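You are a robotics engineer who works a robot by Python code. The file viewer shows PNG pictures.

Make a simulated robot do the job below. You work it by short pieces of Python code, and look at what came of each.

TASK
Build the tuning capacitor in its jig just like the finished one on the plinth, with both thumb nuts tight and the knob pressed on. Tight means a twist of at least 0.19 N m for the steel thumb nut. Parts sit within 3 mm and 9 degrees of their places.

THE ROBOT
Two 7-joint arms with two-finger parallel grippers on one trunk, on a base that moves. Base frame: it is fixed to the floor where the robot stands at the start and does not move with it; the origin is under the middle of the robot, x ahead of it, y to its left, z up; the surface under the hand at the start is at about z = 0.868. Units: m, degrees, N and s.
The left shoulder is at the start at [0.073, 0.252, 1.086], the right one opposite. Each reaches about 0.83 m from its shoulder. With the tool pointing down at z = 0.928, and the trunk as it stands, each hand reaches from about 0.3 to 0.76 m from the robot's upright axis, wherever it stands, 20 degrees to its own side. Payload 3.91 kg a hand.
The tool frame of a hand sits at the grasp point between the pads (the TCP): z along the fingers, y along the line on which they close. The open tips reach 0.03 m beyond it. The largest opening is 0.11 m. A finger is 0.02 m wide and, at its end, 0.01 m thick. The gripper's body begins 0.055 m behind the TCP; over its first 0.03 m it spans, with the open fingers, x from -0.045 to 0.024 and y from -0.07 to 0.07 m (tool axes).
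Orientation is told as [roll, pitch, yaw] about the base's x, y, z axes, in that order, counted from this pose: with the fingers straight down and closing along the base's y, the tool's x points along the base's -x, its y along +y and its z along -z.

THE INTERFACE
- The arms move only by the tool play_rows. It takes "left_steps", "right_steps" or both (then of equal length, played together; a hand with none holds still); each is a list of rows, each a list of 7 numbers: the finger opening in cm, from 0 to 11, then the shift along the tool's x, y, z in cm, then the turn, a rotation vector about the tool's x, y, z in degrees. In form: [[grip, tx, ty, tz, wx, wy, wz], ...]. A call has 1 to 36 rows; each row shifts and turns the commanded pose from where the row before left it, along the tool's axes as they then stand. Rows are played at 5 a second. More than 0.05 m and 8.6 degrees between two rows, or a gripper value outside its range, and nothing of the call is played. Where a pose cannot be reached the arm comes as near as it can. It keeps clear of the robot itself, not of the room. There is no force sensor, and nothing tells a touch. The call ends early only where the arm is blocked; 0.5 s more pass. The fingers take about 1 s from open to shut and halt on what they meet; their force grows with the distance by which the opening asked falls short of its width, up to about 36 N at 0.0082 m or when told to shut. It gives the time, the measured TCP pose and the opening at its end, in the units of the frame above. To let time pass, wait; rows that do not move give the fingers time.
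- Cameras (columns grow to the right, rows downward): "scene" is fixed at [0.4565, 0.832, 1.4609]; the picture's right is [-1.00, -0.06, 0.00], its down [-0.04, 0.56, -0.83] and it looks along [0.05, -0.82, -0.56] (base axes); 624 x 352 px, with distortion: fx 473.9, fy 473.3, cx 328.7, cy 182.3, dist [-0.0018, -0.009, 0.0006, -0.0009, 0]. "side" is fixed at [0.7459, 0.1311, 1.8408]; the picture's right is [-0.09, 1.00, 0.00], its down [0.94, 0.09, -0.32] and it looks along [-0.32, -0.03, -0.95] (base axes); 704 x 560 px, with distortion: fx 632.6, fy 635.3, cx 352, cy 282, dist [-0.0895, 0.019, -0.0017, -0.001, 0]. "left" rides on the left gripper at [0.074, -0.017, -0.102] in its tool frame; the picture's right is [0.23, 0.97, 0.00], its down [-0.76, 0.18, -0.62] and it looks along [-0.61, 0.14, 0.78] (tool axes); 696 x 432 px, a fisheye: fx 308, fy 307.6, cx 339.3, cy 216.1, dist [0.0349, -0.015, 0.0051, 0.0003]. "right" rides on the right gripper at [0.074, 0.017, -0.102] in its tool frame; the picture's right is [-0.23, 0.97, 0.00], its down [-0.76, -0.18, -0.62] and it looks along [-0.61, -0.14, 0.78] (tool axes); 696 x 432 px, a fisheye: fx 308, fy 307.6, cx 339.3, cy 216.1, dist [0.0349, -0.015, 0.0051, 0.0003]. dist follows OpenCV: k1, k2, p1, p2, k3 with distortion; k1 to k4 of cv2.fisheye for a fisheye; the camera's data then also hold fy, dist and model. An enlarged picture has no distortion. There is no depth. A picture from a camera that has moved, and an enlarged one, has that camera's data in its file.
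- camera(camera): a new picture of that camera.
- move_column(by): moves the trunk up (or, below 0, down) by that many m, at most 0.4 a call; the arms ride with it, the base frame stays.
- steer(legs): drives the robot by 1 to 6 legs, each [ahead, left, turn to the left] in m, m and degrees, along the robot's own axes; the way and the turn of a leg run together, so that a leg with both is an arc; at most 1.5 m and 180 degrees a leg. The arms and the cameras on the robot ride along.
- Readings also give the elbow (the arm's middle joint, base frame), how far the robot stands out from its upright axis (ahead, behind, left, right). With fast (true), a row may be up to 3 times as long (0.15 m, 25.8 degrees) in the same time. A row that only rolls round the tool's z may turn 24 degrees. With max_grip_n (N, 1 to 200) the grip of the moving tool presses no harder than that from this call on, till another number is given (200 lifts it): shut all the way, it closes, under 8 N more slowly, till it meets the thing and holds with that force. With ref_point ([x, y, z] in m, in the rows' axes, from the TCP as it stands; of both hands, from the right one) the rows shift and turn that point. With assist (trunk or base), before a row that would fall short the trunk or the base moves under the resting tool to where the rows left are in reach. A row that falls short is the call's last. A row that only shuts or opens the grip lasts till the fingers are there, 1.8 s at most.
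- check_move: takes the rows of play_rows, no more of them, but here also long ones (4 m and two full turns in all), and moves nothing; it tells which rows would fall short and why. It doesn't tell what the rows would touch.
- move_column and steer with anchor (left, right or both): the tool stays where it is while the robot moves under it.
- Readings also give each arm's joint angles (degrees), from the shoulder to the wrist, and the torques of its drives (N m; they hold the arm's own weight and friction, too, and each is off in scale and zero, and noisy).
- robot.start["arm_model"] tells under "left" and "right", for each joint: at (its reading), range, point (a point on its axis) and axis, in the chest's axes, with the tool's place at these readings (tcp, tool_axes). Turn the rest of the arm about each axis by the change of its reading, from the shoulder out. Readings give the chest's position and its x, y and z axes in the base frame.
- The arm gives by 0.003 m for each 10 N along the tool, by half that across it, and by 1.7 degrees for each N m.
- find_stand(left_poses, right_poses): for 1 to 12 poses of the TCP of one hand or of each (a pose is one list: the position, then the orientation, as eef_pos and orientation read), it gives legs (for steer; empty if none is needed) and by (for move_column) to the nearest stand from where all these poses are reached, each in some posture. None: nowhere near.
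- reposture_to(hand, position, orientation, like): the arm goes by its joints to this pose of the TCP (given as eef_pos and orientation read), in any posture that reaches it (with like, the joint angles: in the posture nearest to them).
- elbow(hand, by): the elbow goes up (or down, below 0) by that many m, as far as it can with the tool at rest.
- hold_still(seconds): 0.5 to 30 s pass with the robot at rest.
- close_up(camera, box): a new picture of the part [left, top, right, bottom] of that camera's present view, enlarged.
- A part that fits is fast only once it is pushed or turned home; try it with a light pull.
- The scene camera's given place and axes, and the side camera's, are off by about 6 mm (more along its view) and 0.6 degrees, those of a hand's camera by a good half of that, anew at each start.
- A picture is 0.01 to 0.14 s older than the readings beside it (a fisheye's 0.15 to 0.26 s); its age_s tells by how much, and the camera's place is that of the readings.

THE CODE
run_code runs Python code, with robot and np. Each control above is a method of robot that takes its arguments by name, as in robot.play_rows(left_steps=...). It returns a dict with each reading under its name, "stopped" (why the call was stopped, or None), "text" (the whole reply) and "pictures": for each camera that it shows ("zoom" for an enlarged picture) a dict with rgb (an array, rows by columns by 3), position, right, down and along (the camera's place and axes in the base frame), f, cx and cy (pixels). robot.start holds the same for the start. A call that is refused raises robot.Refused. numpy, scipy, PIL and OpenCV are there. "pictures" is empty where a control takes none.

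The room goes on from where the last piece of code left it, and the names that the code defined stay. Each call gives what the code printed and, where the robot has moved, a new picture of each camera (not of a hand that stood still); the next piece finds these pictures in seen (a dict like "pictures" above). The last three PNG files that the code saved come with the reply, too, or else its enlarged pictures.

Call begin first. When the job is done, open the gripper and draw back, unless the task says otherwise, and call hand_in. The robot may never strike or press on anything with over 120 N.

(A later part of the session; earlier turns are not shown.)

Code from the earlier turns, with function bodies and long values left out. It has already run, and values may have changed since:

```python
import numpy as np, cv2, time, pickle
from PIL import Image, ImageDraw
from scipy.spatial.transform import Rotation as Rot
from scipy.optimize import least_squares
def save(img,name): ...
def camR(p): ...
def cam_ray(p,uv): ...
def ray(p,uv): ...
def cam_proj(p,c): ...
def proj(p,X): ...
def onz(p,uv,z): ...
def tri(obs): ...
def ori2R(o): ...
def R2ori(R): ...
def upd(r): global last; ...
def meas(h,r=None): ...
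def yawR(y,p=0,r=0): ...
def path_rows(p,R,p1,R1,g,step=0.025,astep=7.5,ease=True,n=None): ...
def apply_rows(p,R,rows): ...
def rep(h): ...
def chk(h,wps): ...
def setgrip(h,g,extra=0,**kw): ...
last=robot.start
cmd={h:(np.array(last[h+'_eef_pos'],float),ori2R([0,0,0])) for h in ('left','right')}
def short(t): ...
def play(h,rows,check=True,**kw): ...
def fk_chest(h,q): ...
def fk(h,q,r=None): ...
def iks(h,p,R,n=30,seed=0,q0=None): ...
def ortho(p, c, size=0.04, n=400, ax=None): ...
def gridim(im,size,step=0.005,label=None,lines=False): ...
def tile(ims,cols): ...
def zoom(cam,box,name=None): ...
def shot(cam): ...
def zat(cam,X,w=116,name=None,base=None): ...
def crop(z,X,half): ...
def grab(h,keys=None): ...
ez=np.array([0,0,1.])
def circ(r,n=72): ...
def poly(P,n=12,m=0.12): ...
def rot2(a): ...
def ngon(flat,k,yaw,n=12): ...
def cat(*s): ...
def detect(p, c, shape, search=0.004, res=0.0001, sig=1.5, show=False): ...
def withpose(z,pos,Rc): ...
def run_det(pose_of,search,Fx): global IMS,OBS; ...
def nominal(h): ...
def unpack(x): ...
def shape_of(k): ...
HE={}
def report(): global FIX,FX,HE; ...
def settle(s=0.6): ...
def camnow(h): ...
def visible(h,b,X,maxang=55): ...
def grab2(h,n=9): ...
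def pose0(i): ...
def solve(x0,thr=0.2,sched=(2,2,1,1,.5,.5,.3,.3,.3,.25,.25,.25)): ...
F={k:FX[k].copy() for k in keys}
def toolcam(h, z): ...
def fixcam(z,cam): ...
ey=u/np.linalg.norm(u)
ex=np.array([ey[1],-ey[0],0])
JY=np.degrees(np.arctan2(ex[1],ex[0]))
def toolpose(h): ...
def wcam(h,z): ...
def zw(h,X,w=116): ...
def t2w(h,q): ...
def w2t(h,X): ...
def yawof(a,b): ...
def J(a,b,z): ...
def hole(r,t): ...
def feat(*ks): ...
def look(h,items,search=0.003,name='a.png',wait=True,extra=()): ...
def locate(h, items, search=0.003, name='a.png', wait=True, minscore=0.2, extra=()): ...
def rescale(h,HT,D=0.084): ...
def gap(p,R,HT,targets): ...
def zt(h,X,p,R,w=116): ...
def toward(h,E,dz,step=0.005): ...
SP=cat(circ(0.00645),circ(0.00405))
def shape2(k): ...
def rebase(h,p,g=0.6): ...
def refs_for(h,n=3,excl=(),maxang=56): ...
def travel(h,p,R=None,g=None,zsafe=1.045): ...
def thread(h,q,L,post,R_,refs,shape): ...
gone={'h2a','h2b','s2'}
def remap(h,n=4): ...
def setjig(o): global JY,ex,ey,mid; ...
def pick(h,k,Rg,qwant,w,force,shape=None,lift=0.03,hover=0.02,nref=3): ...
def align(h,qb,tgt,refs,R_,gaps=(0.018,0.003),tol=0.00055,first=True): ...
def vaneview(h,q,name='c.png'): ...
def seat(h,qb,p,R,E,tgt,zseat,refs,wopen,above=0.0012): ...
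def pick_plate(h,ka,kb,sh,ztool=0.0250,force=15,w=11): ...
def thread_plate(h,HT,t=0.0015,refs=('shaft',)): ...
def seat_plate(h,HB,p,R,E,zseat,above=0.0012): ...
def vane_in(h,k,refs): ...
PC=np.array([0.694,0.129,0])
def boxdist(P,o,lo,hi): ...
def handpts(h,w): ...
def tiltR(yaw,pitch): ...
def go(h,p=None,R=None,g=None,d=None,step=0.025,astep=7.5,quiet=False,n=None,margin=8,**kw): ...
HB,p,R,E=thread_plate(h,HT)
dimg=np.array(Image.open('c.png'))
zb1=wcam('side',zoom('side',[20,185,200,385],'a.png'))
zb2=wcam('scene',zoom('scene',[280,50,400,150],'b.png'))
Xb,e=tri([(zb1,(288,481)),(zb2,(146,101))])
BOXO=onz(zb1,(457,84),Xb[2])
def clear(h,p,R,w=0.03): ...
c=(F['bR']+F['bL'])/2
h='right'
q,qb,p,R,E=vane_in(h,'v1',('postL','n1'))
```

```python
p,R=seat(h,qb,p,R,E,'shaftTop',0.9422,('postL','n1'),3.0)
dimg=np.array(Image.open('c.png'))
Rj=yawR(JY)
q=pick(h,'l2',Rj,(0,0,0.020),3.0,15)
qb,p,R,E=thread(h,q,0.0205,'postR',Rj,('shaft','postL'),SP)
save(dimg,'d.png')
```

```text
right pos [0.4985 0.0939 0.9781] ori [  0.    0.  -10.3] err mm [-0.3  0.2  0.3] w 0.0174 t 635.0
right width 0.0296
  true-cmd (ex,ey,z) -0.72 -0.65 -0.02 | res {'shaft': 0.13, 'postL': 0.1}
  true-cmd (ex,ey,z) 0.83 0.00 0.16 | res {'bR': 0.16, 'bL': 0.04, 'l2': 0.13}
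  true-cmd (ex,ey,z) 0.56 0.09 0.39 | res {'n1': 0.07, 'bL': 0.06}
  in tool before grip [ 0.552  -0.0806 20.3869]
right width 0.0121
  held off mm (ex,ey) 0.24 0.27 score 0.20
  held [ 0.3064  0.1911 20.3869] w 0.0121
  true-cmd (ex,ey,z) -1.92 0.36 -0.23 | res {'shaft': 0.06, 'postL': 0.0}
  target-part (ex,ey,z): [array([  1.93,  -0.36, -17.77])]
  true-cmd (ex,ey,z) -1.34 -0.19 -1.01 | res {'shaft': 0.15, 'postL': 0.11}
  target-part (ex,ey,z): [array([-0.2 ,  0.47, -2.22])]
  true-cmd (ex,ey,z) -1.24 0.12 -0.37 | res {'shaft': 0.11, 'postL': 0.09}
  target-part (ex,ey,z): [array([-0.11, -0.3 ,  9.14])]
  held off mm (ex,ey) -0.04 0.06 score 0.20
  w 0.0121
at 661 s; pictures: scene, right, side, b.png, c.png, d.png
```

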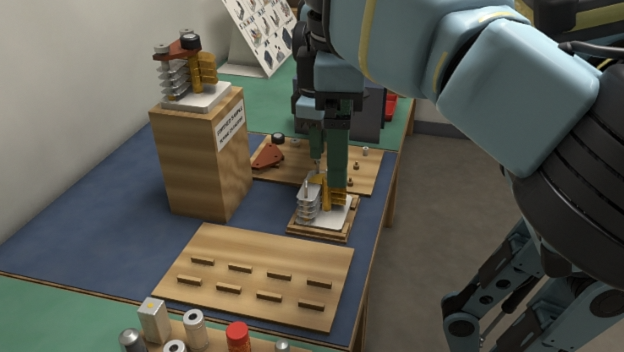

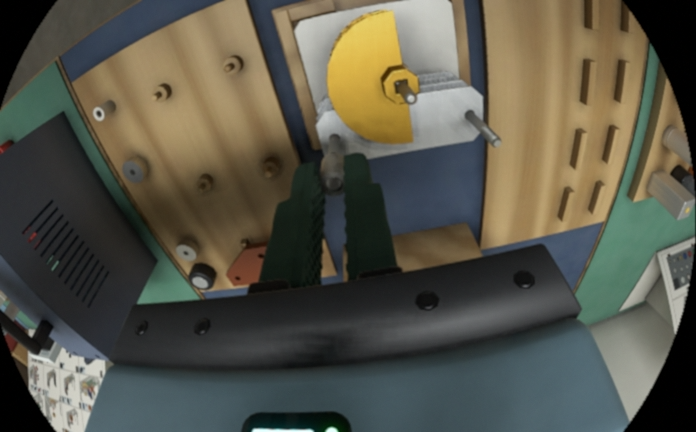

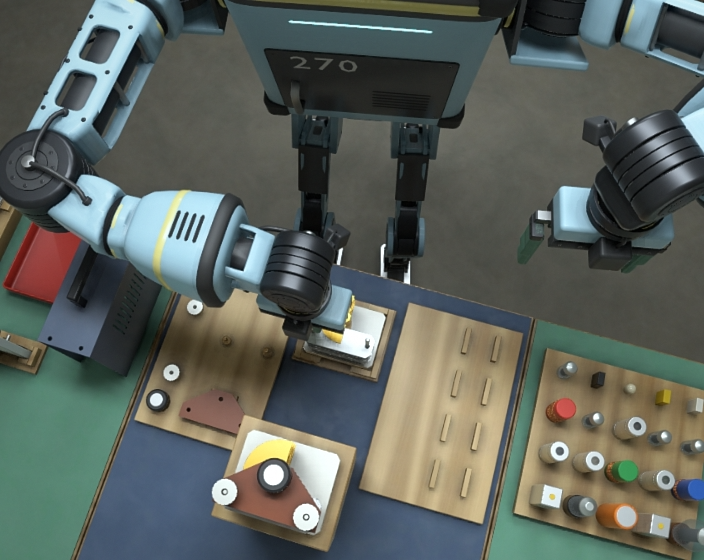

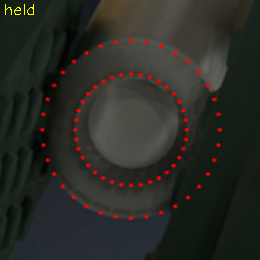

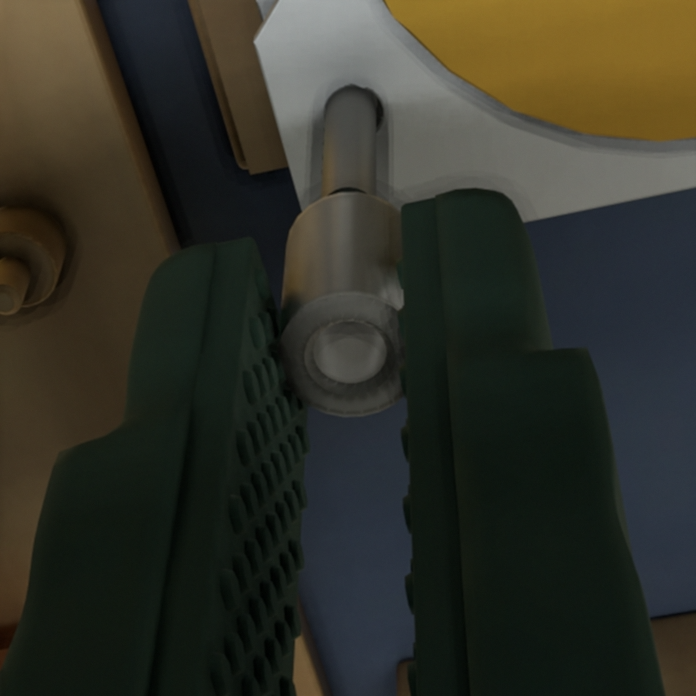

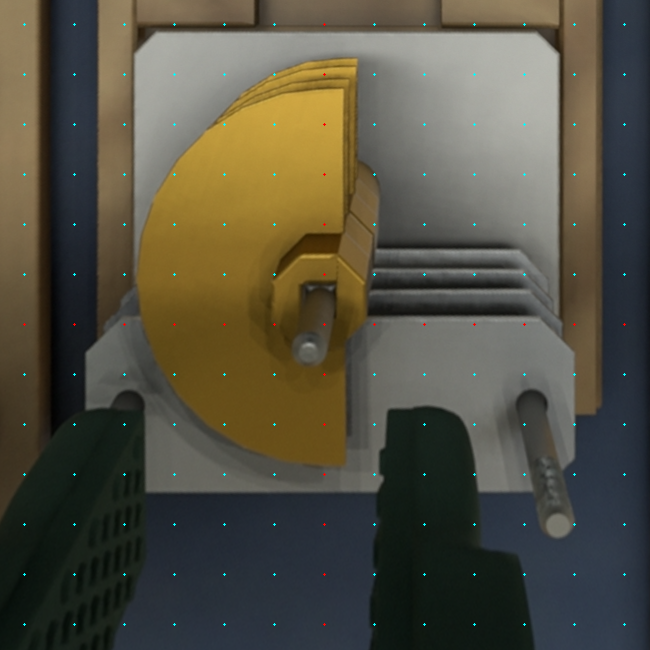

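```python
p,R=seat(h,qb,p,R,E,'postR',0.937,('shaft','postL'),2.2)
dimg=np.array(Image.open('c.png'))
Rg=yawR(-92)
go(h,(0.45,-0.10,1.045),Rg)
T=F['l1']+[0,0,0.02]; chk(h,[(np.r_[T[:2],1.045],Rg),(T,Rg)])
travel(h,T+[0,0,0.06],Rg); print(last['right_joint angles'],last['right_elbow'])
settle(); save(zw('scene',(0.45,-0.2,1.05),220)['rgb'],'b.png'); save(dimg,'d.png')
```

```text
true-cmd (ex,ey,z) -1.10 0.29 0.41 | res {'shaft': 0.13, 'postL': 0.1}
  target-part (ex,ey,z): [array([-0.19, -0.33, 23.53])]
right pos [0.5208 0.0474 0.9782] ori [  0.    0.  -10.3] err mm [-0.5  0.3 -0.5] w 0.0121 t 664.6
right width 0.0223
  true-cmd (ex,ey,z) -0.92 -0.35 0.10 | res {'shaft': 0.2, 'postR': 0.12, 'postL': 0.04}
right pos [ 0.4504 -0.0996  1.0438] ori [  0.1   0.2 -91.8] err mm [ 0.4  0.4 -1.2] w 0.0223 t 670.8
every row is in reach
[97.3, 57.0, -94.2, 133.2, -101.1, 84.9, -11.5] [0.3234, -0.4265, 1.194]
at 674 s; pictures: scene, right, side, c.png, b.png, d.png
```

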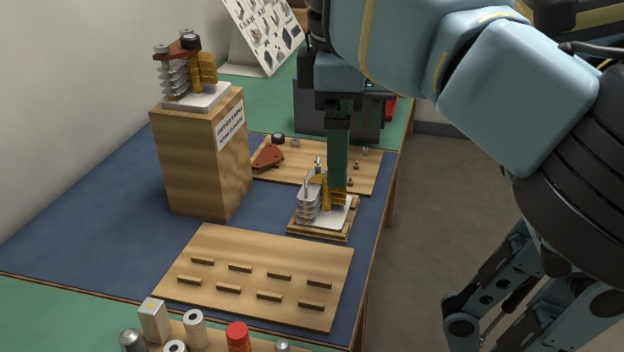

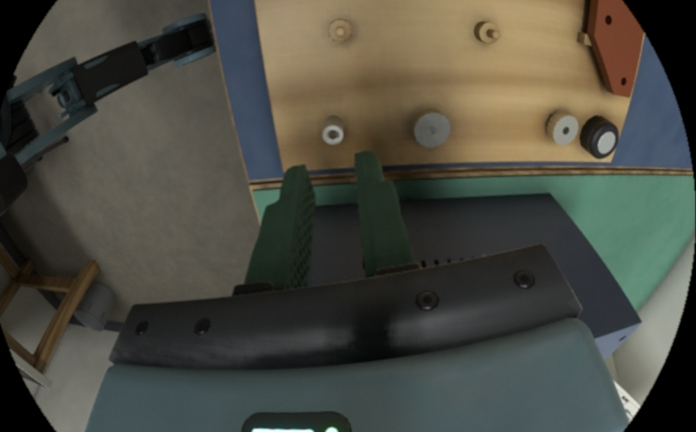

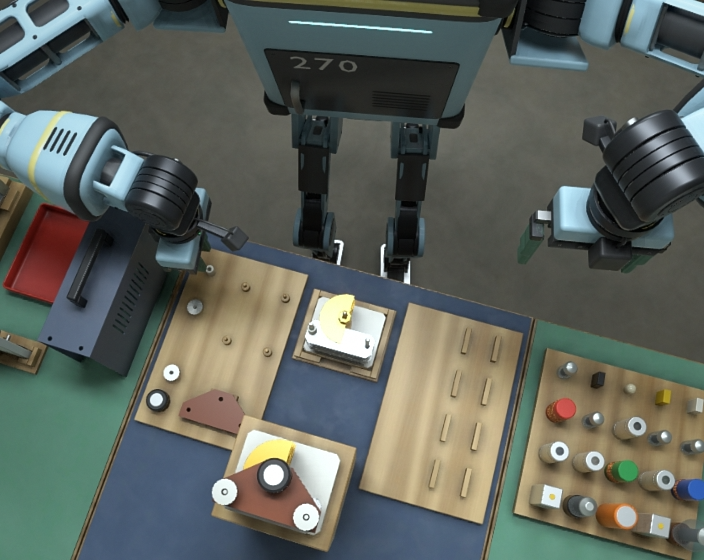

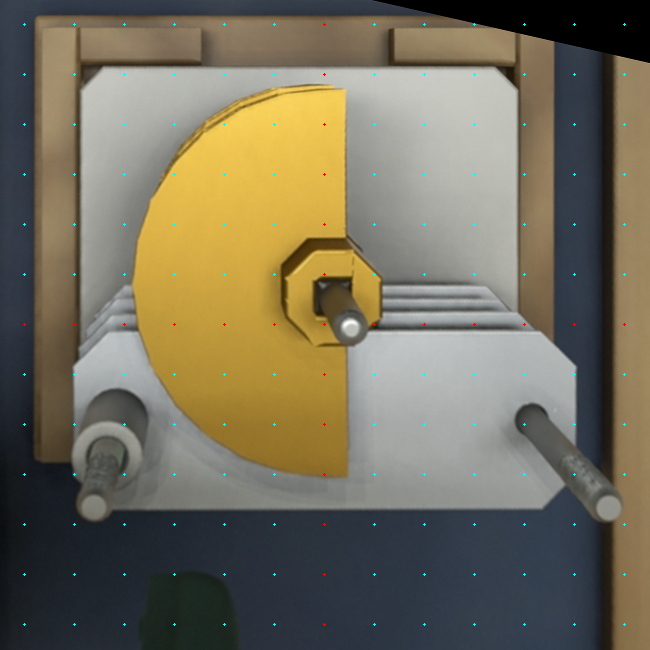

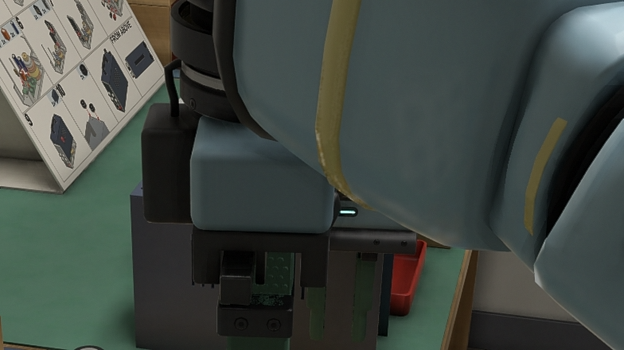

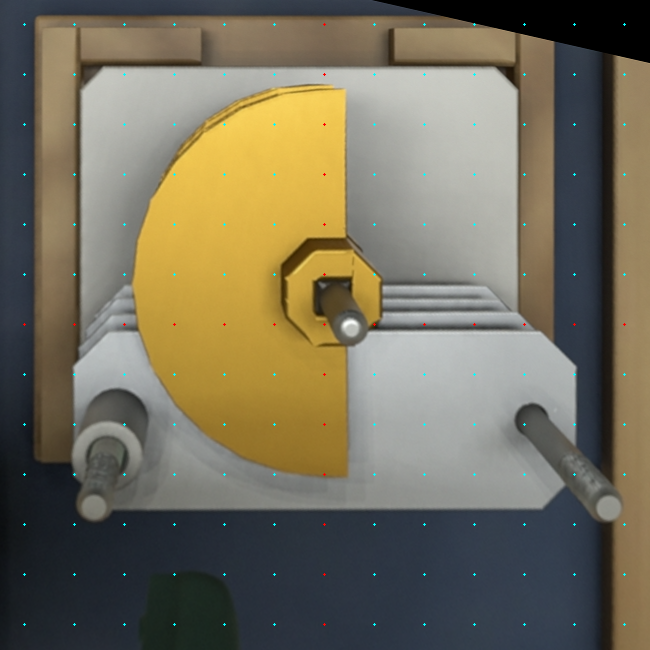

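```python
def forearm(h):
    p,R=meas(h); w=p-R[:,2]*0.19; e=np.array(last[h+'_elbow']); P=np.array([w+(e-w)*s for s in np.linspace(0,1,11)])
    d2=np.minimum(boxdist(P,BOXO,(0,-0.082,0.8),(0.222,0,Xb[2])),boxdist(P,BOXO,(0.04,-0.052,0.8),(0.17,-0.027,Xb[2]+0.037)))-0.06
    d1=np.minimum(boxdist(P,PC,(0,-0.14,0.8),(0.119,0,1.088)),boxdist(P,PC,(0.005,-0.13,1.0),(0.115,-0.012,1.21)))-0.06
    print('  forearm clearance box %.0f plinth %.0f'%(d2.min()*1000,d1.min()*1000),'elbow',e,last[h+'_joint angles'])
forearm(h)
r=upd(robot.elbow(hand='right',by=0.09)); rep(h); forearm(h)
q=pick(h,'l1',Rg,(0,0,0.020),3.0,15); forearm(h)
travel(h,(0.47,-0.06,1.055),Rg)
Rj=yawR(JY)
qb,p,R,E=thread(h,q,0.0205,'postL',Rj,('shaft','postR'),SP)
```

```text
forearm clearance box 67 plinth 226 elbow [ 0.3234 -0.4265  1.194 ] [97.3, 57.0, -94.2, 133.2, -101.1, 84.9, -11.5]
right pos [ 0.4225 -0.1344  0.9693] ori [  0.1   0.2 -91.7] err mm [ 0.2 -0.1 -0.6] w 0.0223 t 675.2
  forearm clearance box 86 plinth 226 elbow [ 0.3418 -0.4056  1.2823] [125.2, 50.9, -126.0, 133.2, -95.3, 66.6, -8.7]
right width 0.0299
  true-cmd (ex,ey,z) 0.26 -0.51 -0.35 | res {'n2': 0.04}
  true-cmd (ex,ey,z) 0.66 0.39 0.61 | res {'n2': 0.03}
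  in tool before grip [-0.361  -0.7485 20.604 ]
right width 0.0108
  held off mm (ex,ey) 1.07 -1.58 score 0.18
  held [-2.1241  0.0975 20.6   ] w 0.0108
  forearm clearance box 60 plinth 218 elbow [ 0.3457 -0.4029  1.2553] [117.1, 50.8, -123.6, 131.3, -101.1, 66.8, -7.6]
  true-cmd (ex,ey,z) -0.59 0.96 -0.51 | res {'shaft': 0.18, 'postR': 0.16}
  target-part (ex,ey,z): [array([  0.59,  -1.1 , -17.49])]
  true-cmd (ex,ey,z) -0.69 1.05 0.39 | res {'shaft': 0.12, 'postR': 0.09}
  target-part (ex,ey,z): [array([ 0.22, -0.24, -3.9 ])]
  true-cmd (ex,ey,z) -0.78 1.31 0.26 | res {'shaft': 0.13, 'postR': 0.11}
  target-part (ex,ey,z): [array([ 0.09, -0.26,  8.23])]
  held off mm (ex,ey) -0.06 0.06 score 0.21
  w 0.0108
at 696 s; pictures: scene, right, side, a.png, b.png, c.png
```

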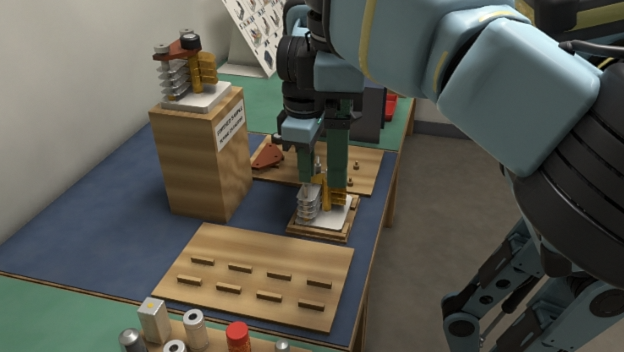

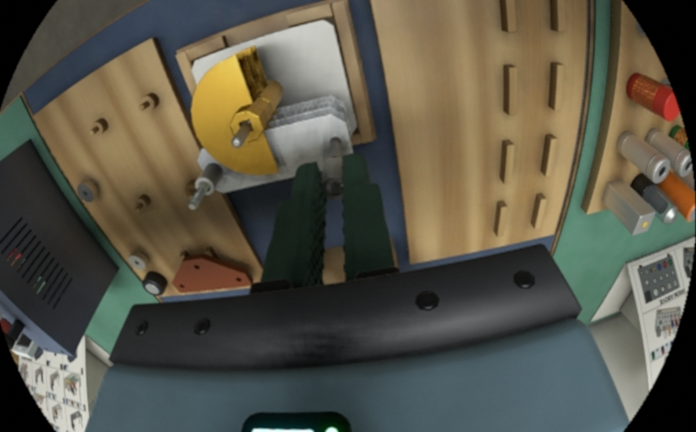

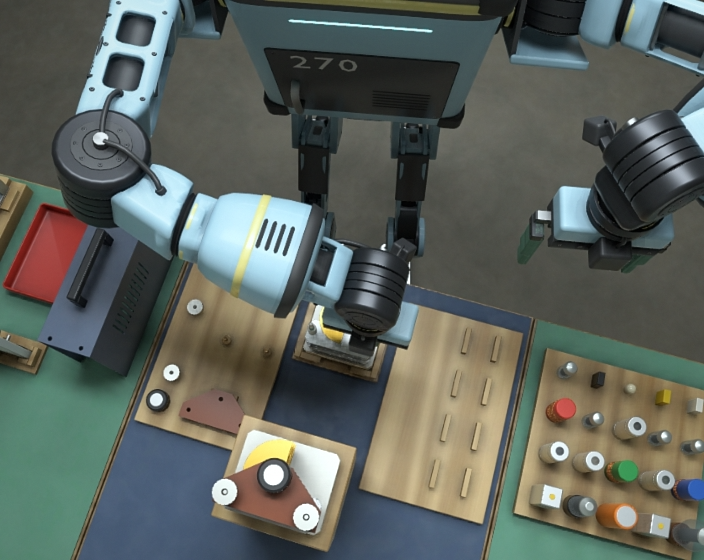

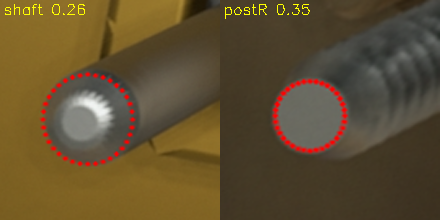

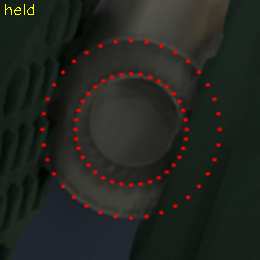

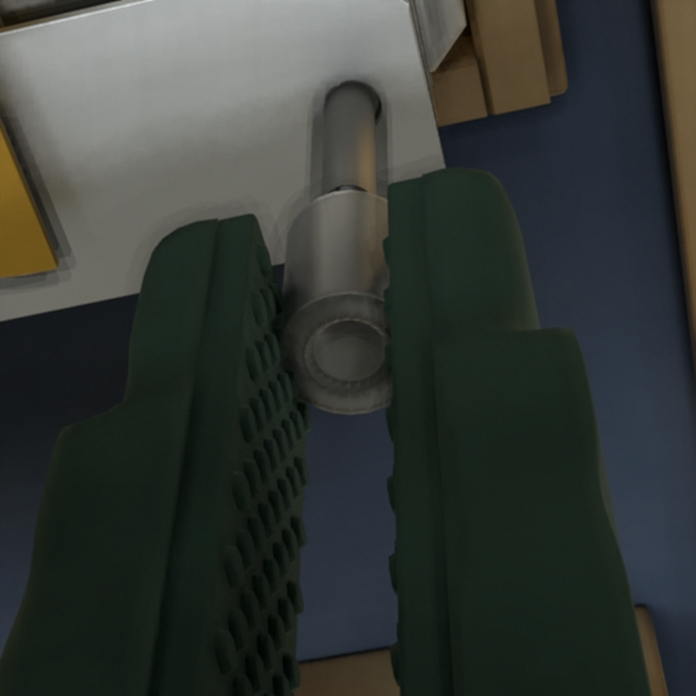

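```python
p,R=seat(h,qb,p,R,E,'postL',0.937,('shaft','postR'),2.2)
dimg=np.array(Image.open('c.png'))
go(h,J(0,0,1.055),quiet=True); settle(); setjig(remap(h)); F['shaftTop']=F['shaft']+[0,0,0.0012]
byaw=yawof(F['bR'],F['bL']); bey=(F['bL']-F['bR']); bey[2]=0; bey/=np.linalg.norm(bey); bex=np.array([bey[1],-bey[0],0])
tipc=(F['bR']+F['bL'])/2-0.014*bex+0.0015*bey; tipc[2]=0.8785
for pt in(15,18,20,25):
    Rb_=tiltR(byaw-90,pt); T=tipc-Rb_[:,2]*0.03; print(pt,[clear(h,T+[0,0,dz],Rb_,0.07) for dz in(0,.05,.14)])
Rb_=tiltR(byaw-90,20); T=tipc-Rb_[:,2]*0.03
go(h,(0.55,-0.08,1.055),Rb_); setgrip(h,6.8,max_grip_n=200)
chk(h,[(np.r_[T[:2],1.045],Rb_),(T,Rb_)])
travel(h,T+[0,0,0.03],Rb_); forearm(h)
BH={'bR':circ(0.00322),'bL':circ(0.00322),'bS':circ(0.0035)}
p,R=locate(h,{k:(F[k],BH[k]) for k in BH},search=0.004); rebase(h,p,0.7)
save(zw(h,tipc,300)['rgb'],'b.png'); save(dimg,'d.png')
```

```text
true-cmd (ex,ey,z) -0.59 1.62 0.43 | res {'shaft': 0.11, 'postR': 0.06}
  target-part (ex,ey,z): [array([-0.15, -0.51, 23.68])]
right pos [0.5345 0.1301 0.9789] ori [  0.2  -0.1 -10.3] err mm [1.  1.1 0. ] w 0.0108 t 700.0
right width 0.0217
  true-cmd (ex,ey,z) -1.01 1.71 -0.47 | res {'shaft': 0.19, 'postR': 0.1, 'postL': 0.07}
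  true-cmd (ex,ey,z) 0.64 0.70 1.12 | res {'n1': 0.14, 'bR': 0.19, 'n2': 0.2, 'knob': 0.49}
   postR [-0.63 -0.31] 0.37
   postL [-0.75 -0.43] 0.37
   shaft [-0.51 -0.49] 0.28
  jig yaw -10.517045732149736
jig yaw -10.496318149964239
15 [(12, 66), (12, 92), (22, 126)]
18 [(20, 55), (20, 84), (30, 121)]
20 [(25, 48), (25, 79), (35, 117)]
25 [(38, 30), (38, 65), (48, 109)]
right pos [ 0.5504 -0.0795  1.0544] ori [  -0.3   20.1 -100.5] err mm [ 0.4  0.5 -0.6] w 0.0217 t 707.9
right width 0.0683
every row is in reach
  forearm clearance box 49 plinth 97 elbow [ 0.4013 -0.3388  1.2094] [105.0, 37.3, -108.3, 82.2, -74.0, 55.8, -41.2]
  true-cmd (ex,ey,z) 1.25 0.88 0.50 | res {'bR': 0.06, 'bL': 0.04, 'bS': 0.02}
at 713 s; pictures: scene, right, side, a.png, b.png, d.png
```

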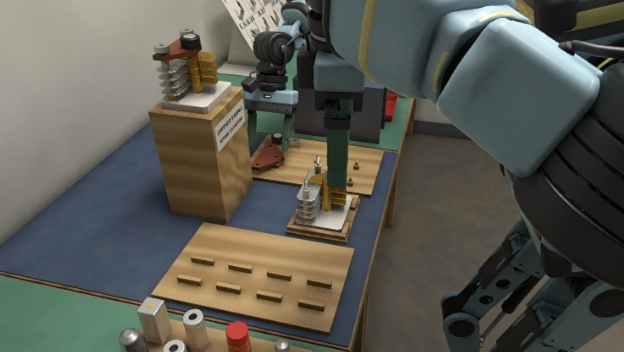

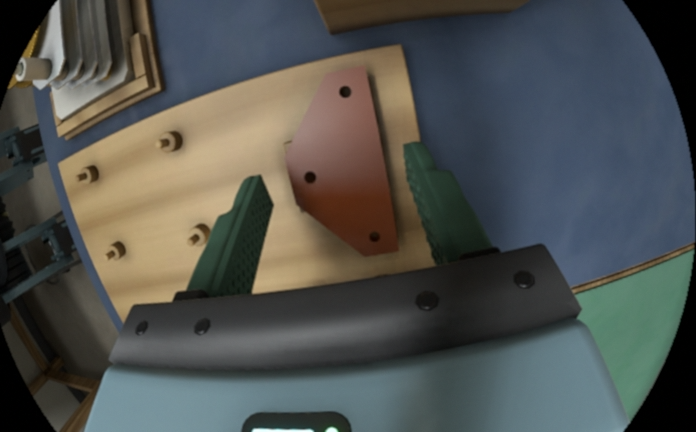

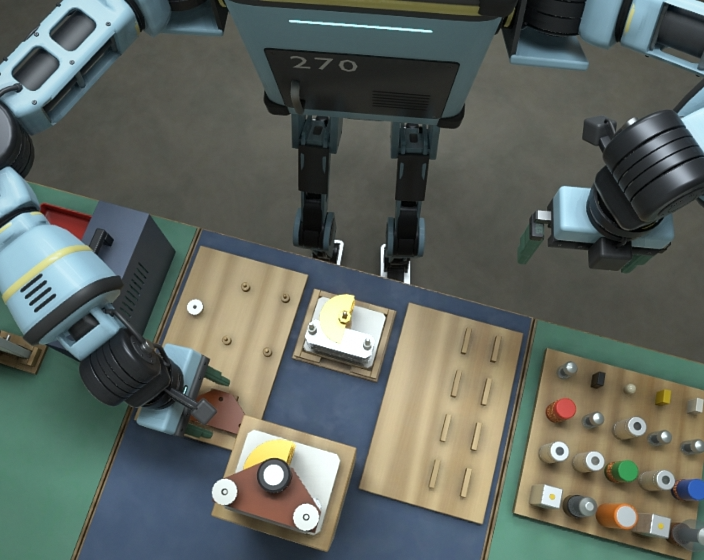

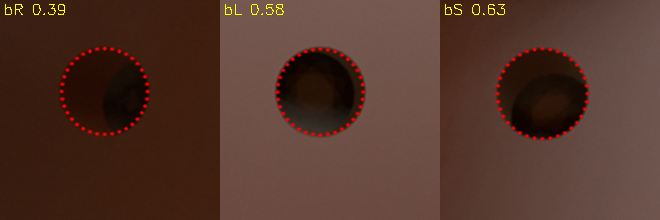

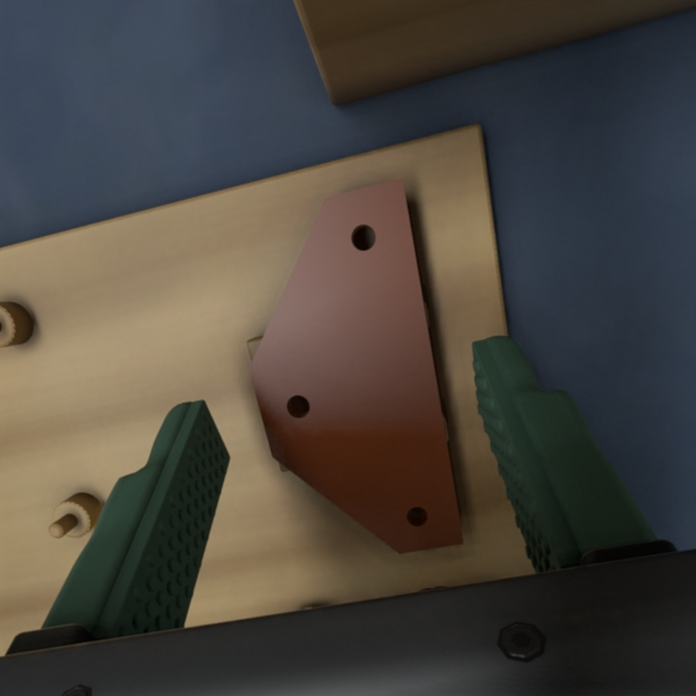

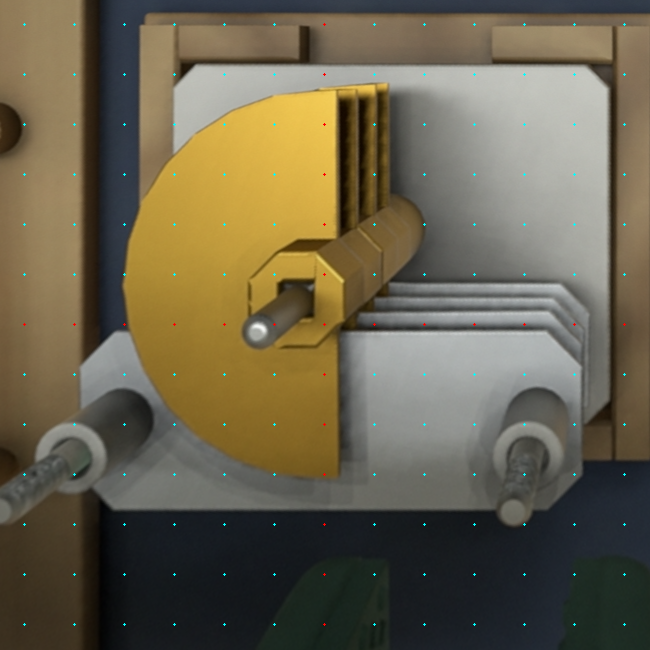

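```python
r=upd(robot.elbow(hand='right',by=0.04)); forearm(h)
go(h,T+[0,0,0.012],step=0.006,quiet=True)
p,R=locate(h,{k:(F[k],BH[k]) for k in BH},search=0.004,name=None); rebase(h,p,0.6)
go(h,T,step=0.005,quiet=True); forearm(h)
p,R=locate(h,{k:(F[k],BH[k]) for k in BH},minscore=0.3); print('tip centre in bridge frame',((p+R[:,2]*0.03)-tipc)@np.c_[bex,bey,ez]*1000)
BT={k:R.T@(F[k]-p) for k in BH}
setgrip(h,0,extra=2,max_grip_n=22); gone.update(BH)
go(h,d=(0,0,0.03),step=0.006,quiet=True)
o=look(h,{k:(t2w(h,BT[k]),BH[k]) for k in BH},name='b.png'); print(last[h+'_grip_width'])
print([np.linalg.norm(o[a]-o[b])*1000 for a,b in(('bR','bL'),('bR','bS'),('bL','bS'))])
save(zw(h,t2w(h,BT['bS']),300)['rgb'],'c.png')
```

```text
forearm clearance box 63 plinth 96 elbow [ 0.4107 -0.3253  1.2538] [114.9, 33.4, -124.9, 82.4, -60.8, 46.9, -45.8]
  true-cmd (ex,ey,z) 0.08 1.14 -0.17 | res {'bR': 0.04, 'bL': 0.06, 'bS': 0.01}
  forearm clearance box 39 plinth 95 elbow [ 0.4144 -0.3224  1.2347] [111.2, 32.7, -125.0, 80.7, -62.0, 44.6, -46.6]
  true-cmd (ex,ey,z) -0.48 0.01 0.19 | res {'bR': 0.01, 'bL': 0.03, 'bS': 0.02}
tip centre in bridge frame [-0.6033  0.0145  0.19  ]
right width 0.0529
  bR off mm (ex,ey) -0.13 0.02 score 0.29
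  bL off mm (ex,ey) -0.61 -0.13 score 0.36
  bS off mm (ex,ey) -0.41 -0.12 score 0.43
0.0529
[np.float64(83.83762880851702), np.float64(51.074313328627476), np.float64(50.92984458810971)]
at 722 s; pictures: scene, right, side, a.png, b.png, c.png
```

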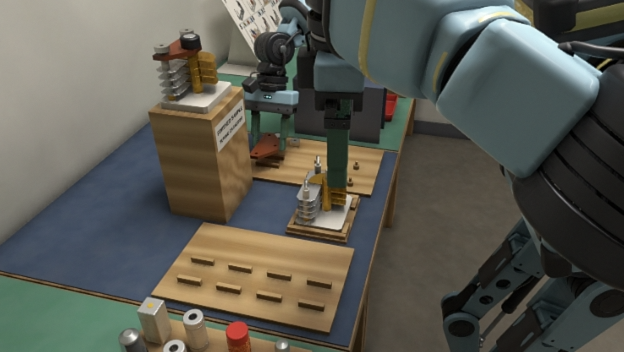

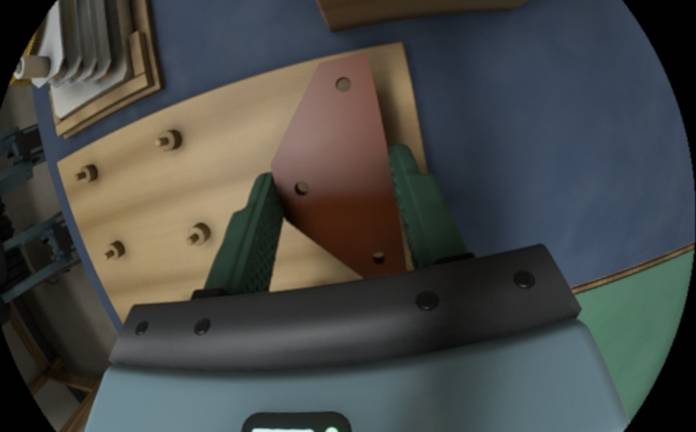

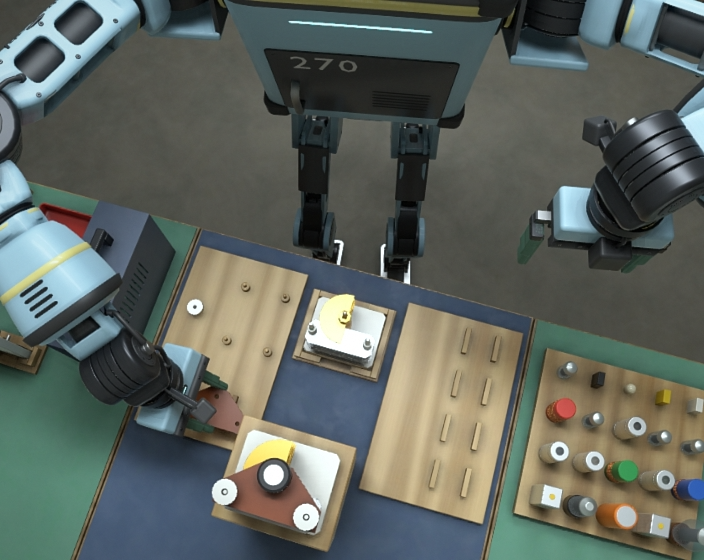

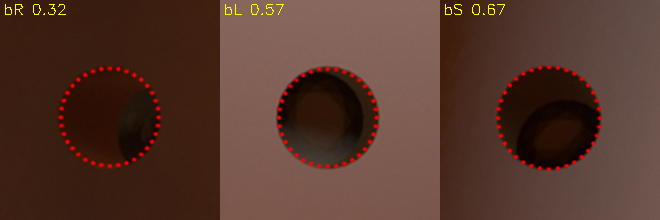

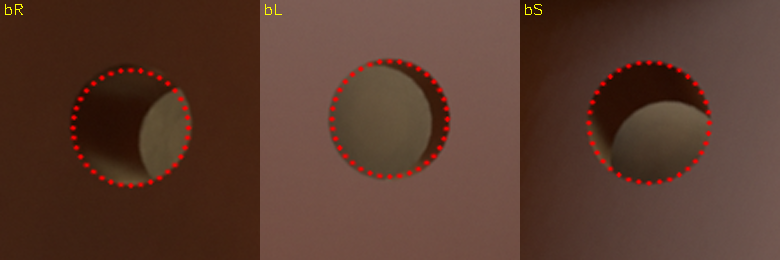

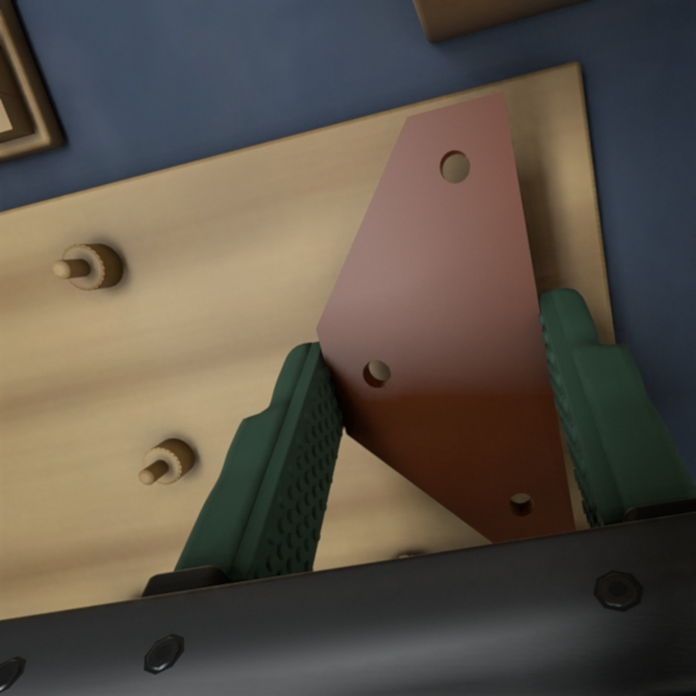

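```python
BH={'bR':circ(0.00335),'bL':circ(0.00335),'bS':circ(0.00352)}
o=look(h,{k:(t2w(h,BT[k]),BH[k]) for k in BH},name=None,wait=False); BT={k:w2t(h,o[k]) for k in o}
print([np.linalg.norm(o[a]-o[b])*1000 for a,b in(('bR','bL'),('bR','bS'),('bL','bS'))])
dn=meas(h)[1].T@np.array([0,0,-1.]); BB={k:BT[k]+0.008*dn for k in BT}
def Rfor(R_):
    return Rot.from_euler('z',JY-yawof(R_@BT['bR'],R_@BT['bL']),degrees=True).as_matrix()@R_
bm=(BB['bR']+BB['bL'])/2
travel(h,(0.56,-0.08,1.05)); Rp=Rfor(cmd[h][1])
go(h,J(0.055,0,1.015)-Rp@bm,Rp); 
p,R=locate(h,feat('shaft','postR','postL'),search=0.004,name='b.png'); rebase(h,p)
o=look(h,feat('postR','postL'),wait=False,name=None); print('jig yaw seen',yawof(o['postR'],o['postL']),'bridge yaw',yawof(R@BT['bR'],R@BT['bL']),JY)
go(h,J(0,0,1.005)-Rp@bm,Rp,step=0.012,quiet=True)
go(h,J(0,0,0.9885)-Rp@bm,Rp,step=0.006,quiet=True)
p,R=locate(h,feat('postL'),minscore=0.2); E=gap(p,R,[BB['bR'],BB['bL'],BB['bS']],[F['postR'],F['postL'],F['shaftTop']])
save(zw(h,t2w(h,BT['bS']),300)['rgb'],'c.png')
```

```text
bR off mm (ex,ey) -0.31 -0.00 score 0.34
  bL off mm (ex,ey) -0.57 -0.17 score 0.44
  bS off mm (ex,ey) -0.39 -0.13 score 0.43
[np.float64(83.82305957782158), np.float64(50.96747021111184), np.float64(50.91283827897615)]
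right pos [0.5661 0.0723 1.0403] ori [  -0.2   20.  -100.5] err mm [-0.3 -0.4 -1.4] w 0.0529 t 727.5
  true-cmd (ex,ey,z) -0.82 -0.50 -0.32 | res {'shaft': 0.03, 'postR': 0.04, 'postL': 0.04}
  postR off mm (ex,ey) 0.28 0.20 score 0.49
  postL off mm (ex,ey) 0.40 0.16 score 0.46
jig yaw seen -10.576017021579334 bridge yaw -10.414117013061663 -10.496318149964239
  true-cmd (ex,ey,z) 0.17 -0.33 -0.30 | res {'postL': 0.04}
  target-part (ex,ey,z): [array([ -0.12,   0.22, -11.7 ]), array([ -0.02,   0.4 , -11.66]), array([ -0.16,   0.36, -11.69])]
at 732 s; pictures: scene, right, side, b.png, a.png, c.png
```

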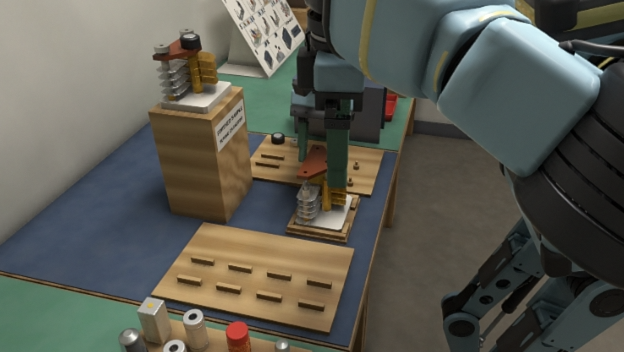

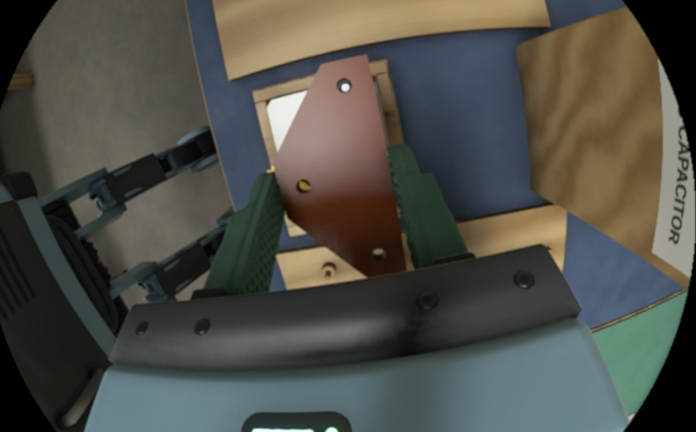

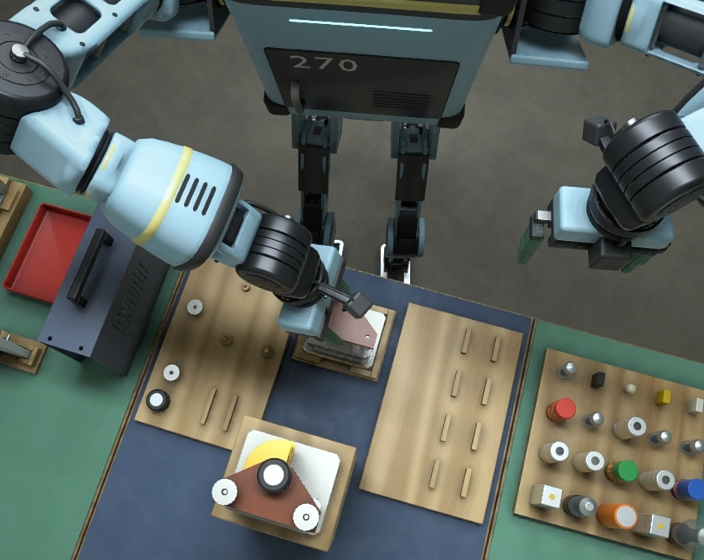

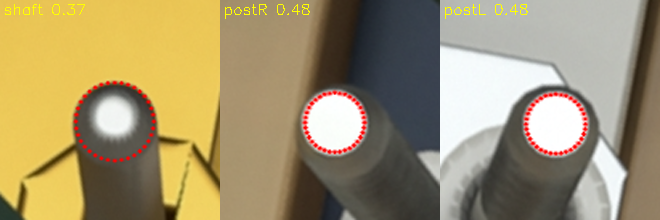

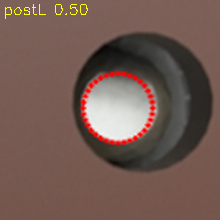

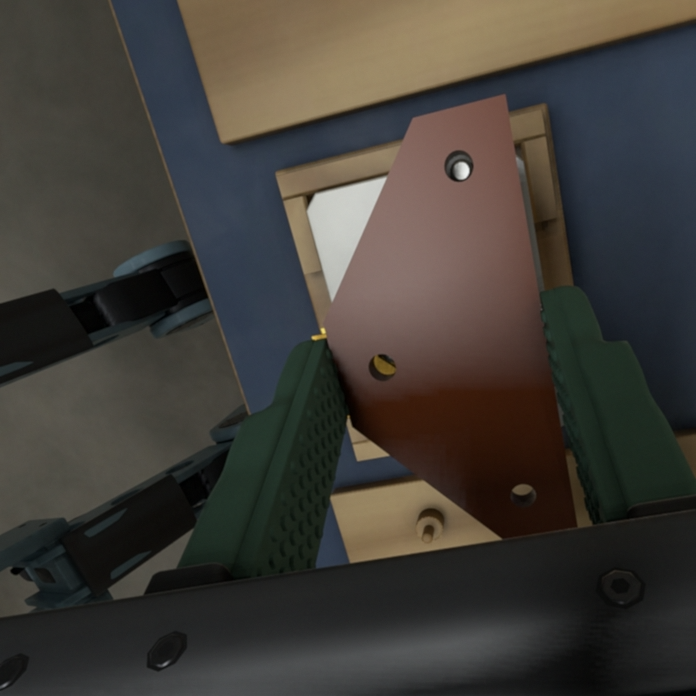

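```python
o=look(h,{k:(t2w(h,BT[k]),BH[k]) for k in BH},name='a.png',search=0.004)
print([np.linalg.norm(o[a]-o[b])*1000 for a,b in(('bR','bL'),('bR','bS'),('bL','bS'))],last[h+'_grip_width'])
X=t2w(h,(BT['bR']+BT['bL'])/2); z=zw(h,X-0.01*ex,300)
save(gridim(ortho(z,X,0.13,910,(ey,ex)),0.13,0.01,lines=True),'b.png')
save(zw('scene',X,104)['rgb'],'c.png')
```

```text
bR off mm (ex,ey) 0.15 1.83 score 0.54
  bL off mm (ex,ey) 0.25 -0.40 score 0.47
  bS off mm (ex,ey) 0.97 0.75 score 0.43
[np.float64(81.59438310015645), np.float64(49.611750861896134), np.float64(49.562536390067756)] 0.0529
at 732 s; pictures: scene, side, a.png, b.png, c.png
```

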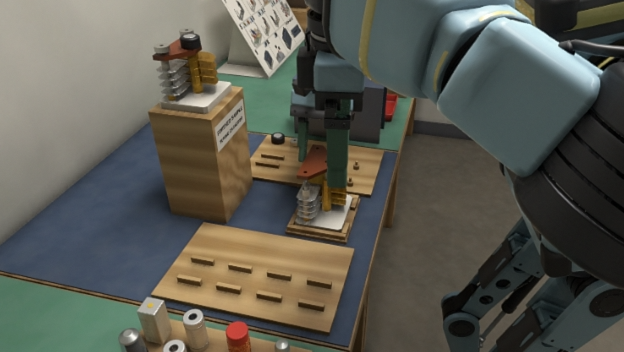

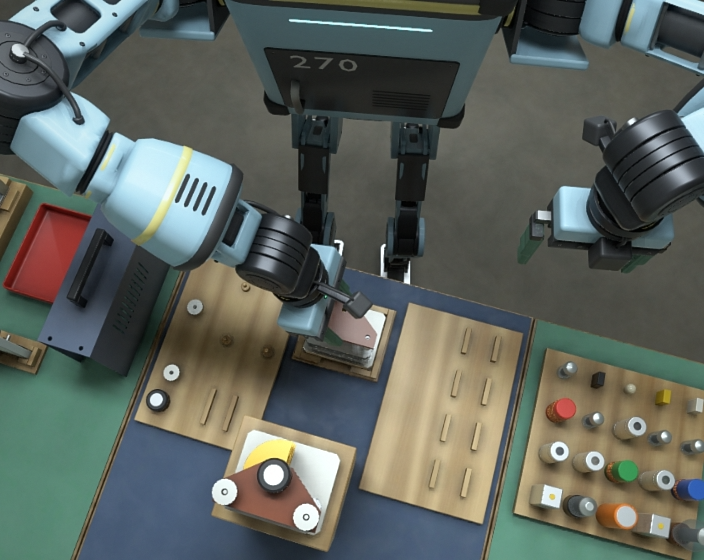

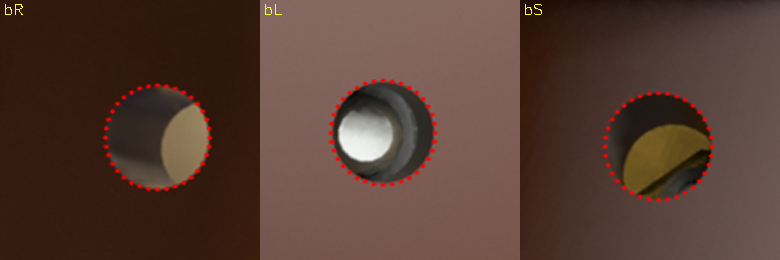

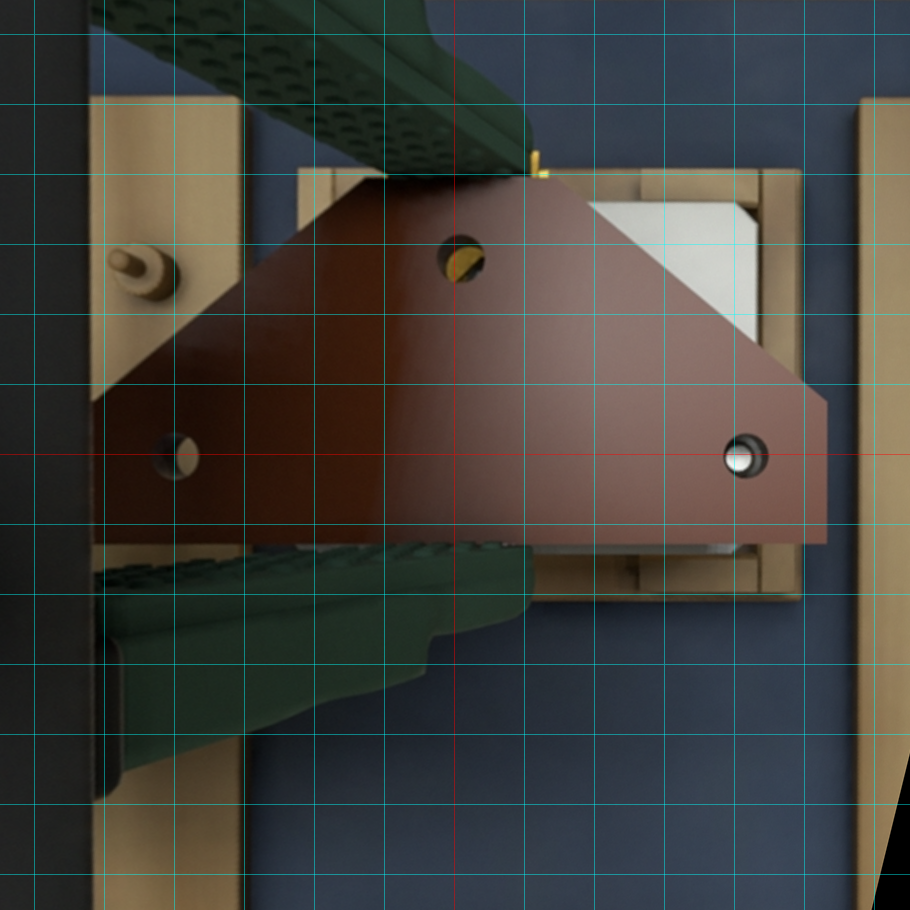

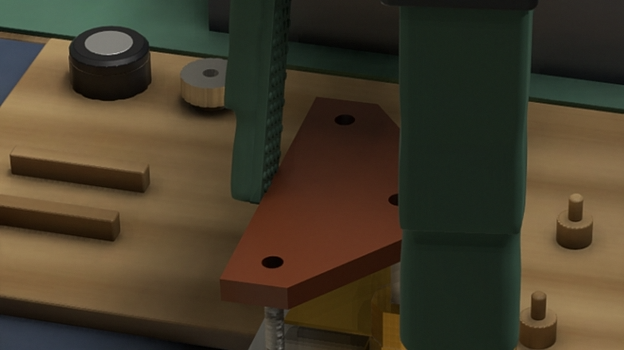

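```python
MODEL={'bR':np.array([0,-0.042,0]),'bL':np.array([0,0.042,0]),'bS':np.array([-0.02903,0,0])}
def fitbridge(name=None):
    global BT,BB
    o=look(h,{k:(t2w(h,BT[k]),BH[k]) for k in BH},name=name,search=0.004,wait=False)
    p,R=toolpose(h); c=p+R@HE[h][0]; D={k:(o[k]-c)/np.linalg.norm(o[k]-c) for k in o}; m0=(o['bR']+o['bL'])/2
    def pts(x):
        Rr=Rot.from_euler('z',JY+x[3],degrees=True).as_matrix()@Rot.from_rotvec(np.radians([x[4],x[5],0])).as_matrix()
        return {k:m0+x[:3]/1000+Rr@MODEL[k] for k in MODEL},Rr
    def f(x):
        P,_=pts(x); return np.r_[np.concatenate([np.cross(P[k]-c,D[k]) for k in P])*1000/0.05,x[4:]/1.0]
    s=least_squares(f,np.zeros(6)); P,Rr=pts(s.x); print('  dz %.2f yaw %.2f tilt %.2f %.2f cost %.1f'%(s.x[2],s.x[3],s.x[4],s.x[5],s.cost))
    BT={k:w2t(h,P[k]) for k in P}; BB={k:w2t(h,P[k]-Rr[:,2]*0.008) for k in P}; print('  top mid in tool',(BT['bR']+BT['bL'])*500)
fitbridge(); settle(3.0); fitbridge('a.png'); print(last['time'],last[h+'_grip_width'])
```

```text
bR off mm (ex,ey) 0.15 1.83 score 0.54
  bL off mm (ex,ey) 0.25 -0.40 score 0.47
  bS off mm (ex,ey) 0.97 0.75 score 0.43
  dz -4.09 yaw 0.00 tilt -0.14 -0.00 cost 0.0
  top mid in tool [ 0.2562 14.1744 24.3384]
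  bR off mm (ex,ey) 0.05 -0.01 score 0.49
  bL off mm (ex,ey) -0.01 -0.00 score 0.54
  bS off mm (ex,ey) -0.05 0.07 score 0.43
  dz -0.23 yaw 0.06 tilt -0.73 0.60 cost 0.9
  top mid in tool [ 0.2664 14.1714 24.5834]
735.3 0.0529
at 735 s; pictures: scene, side, a.png
```

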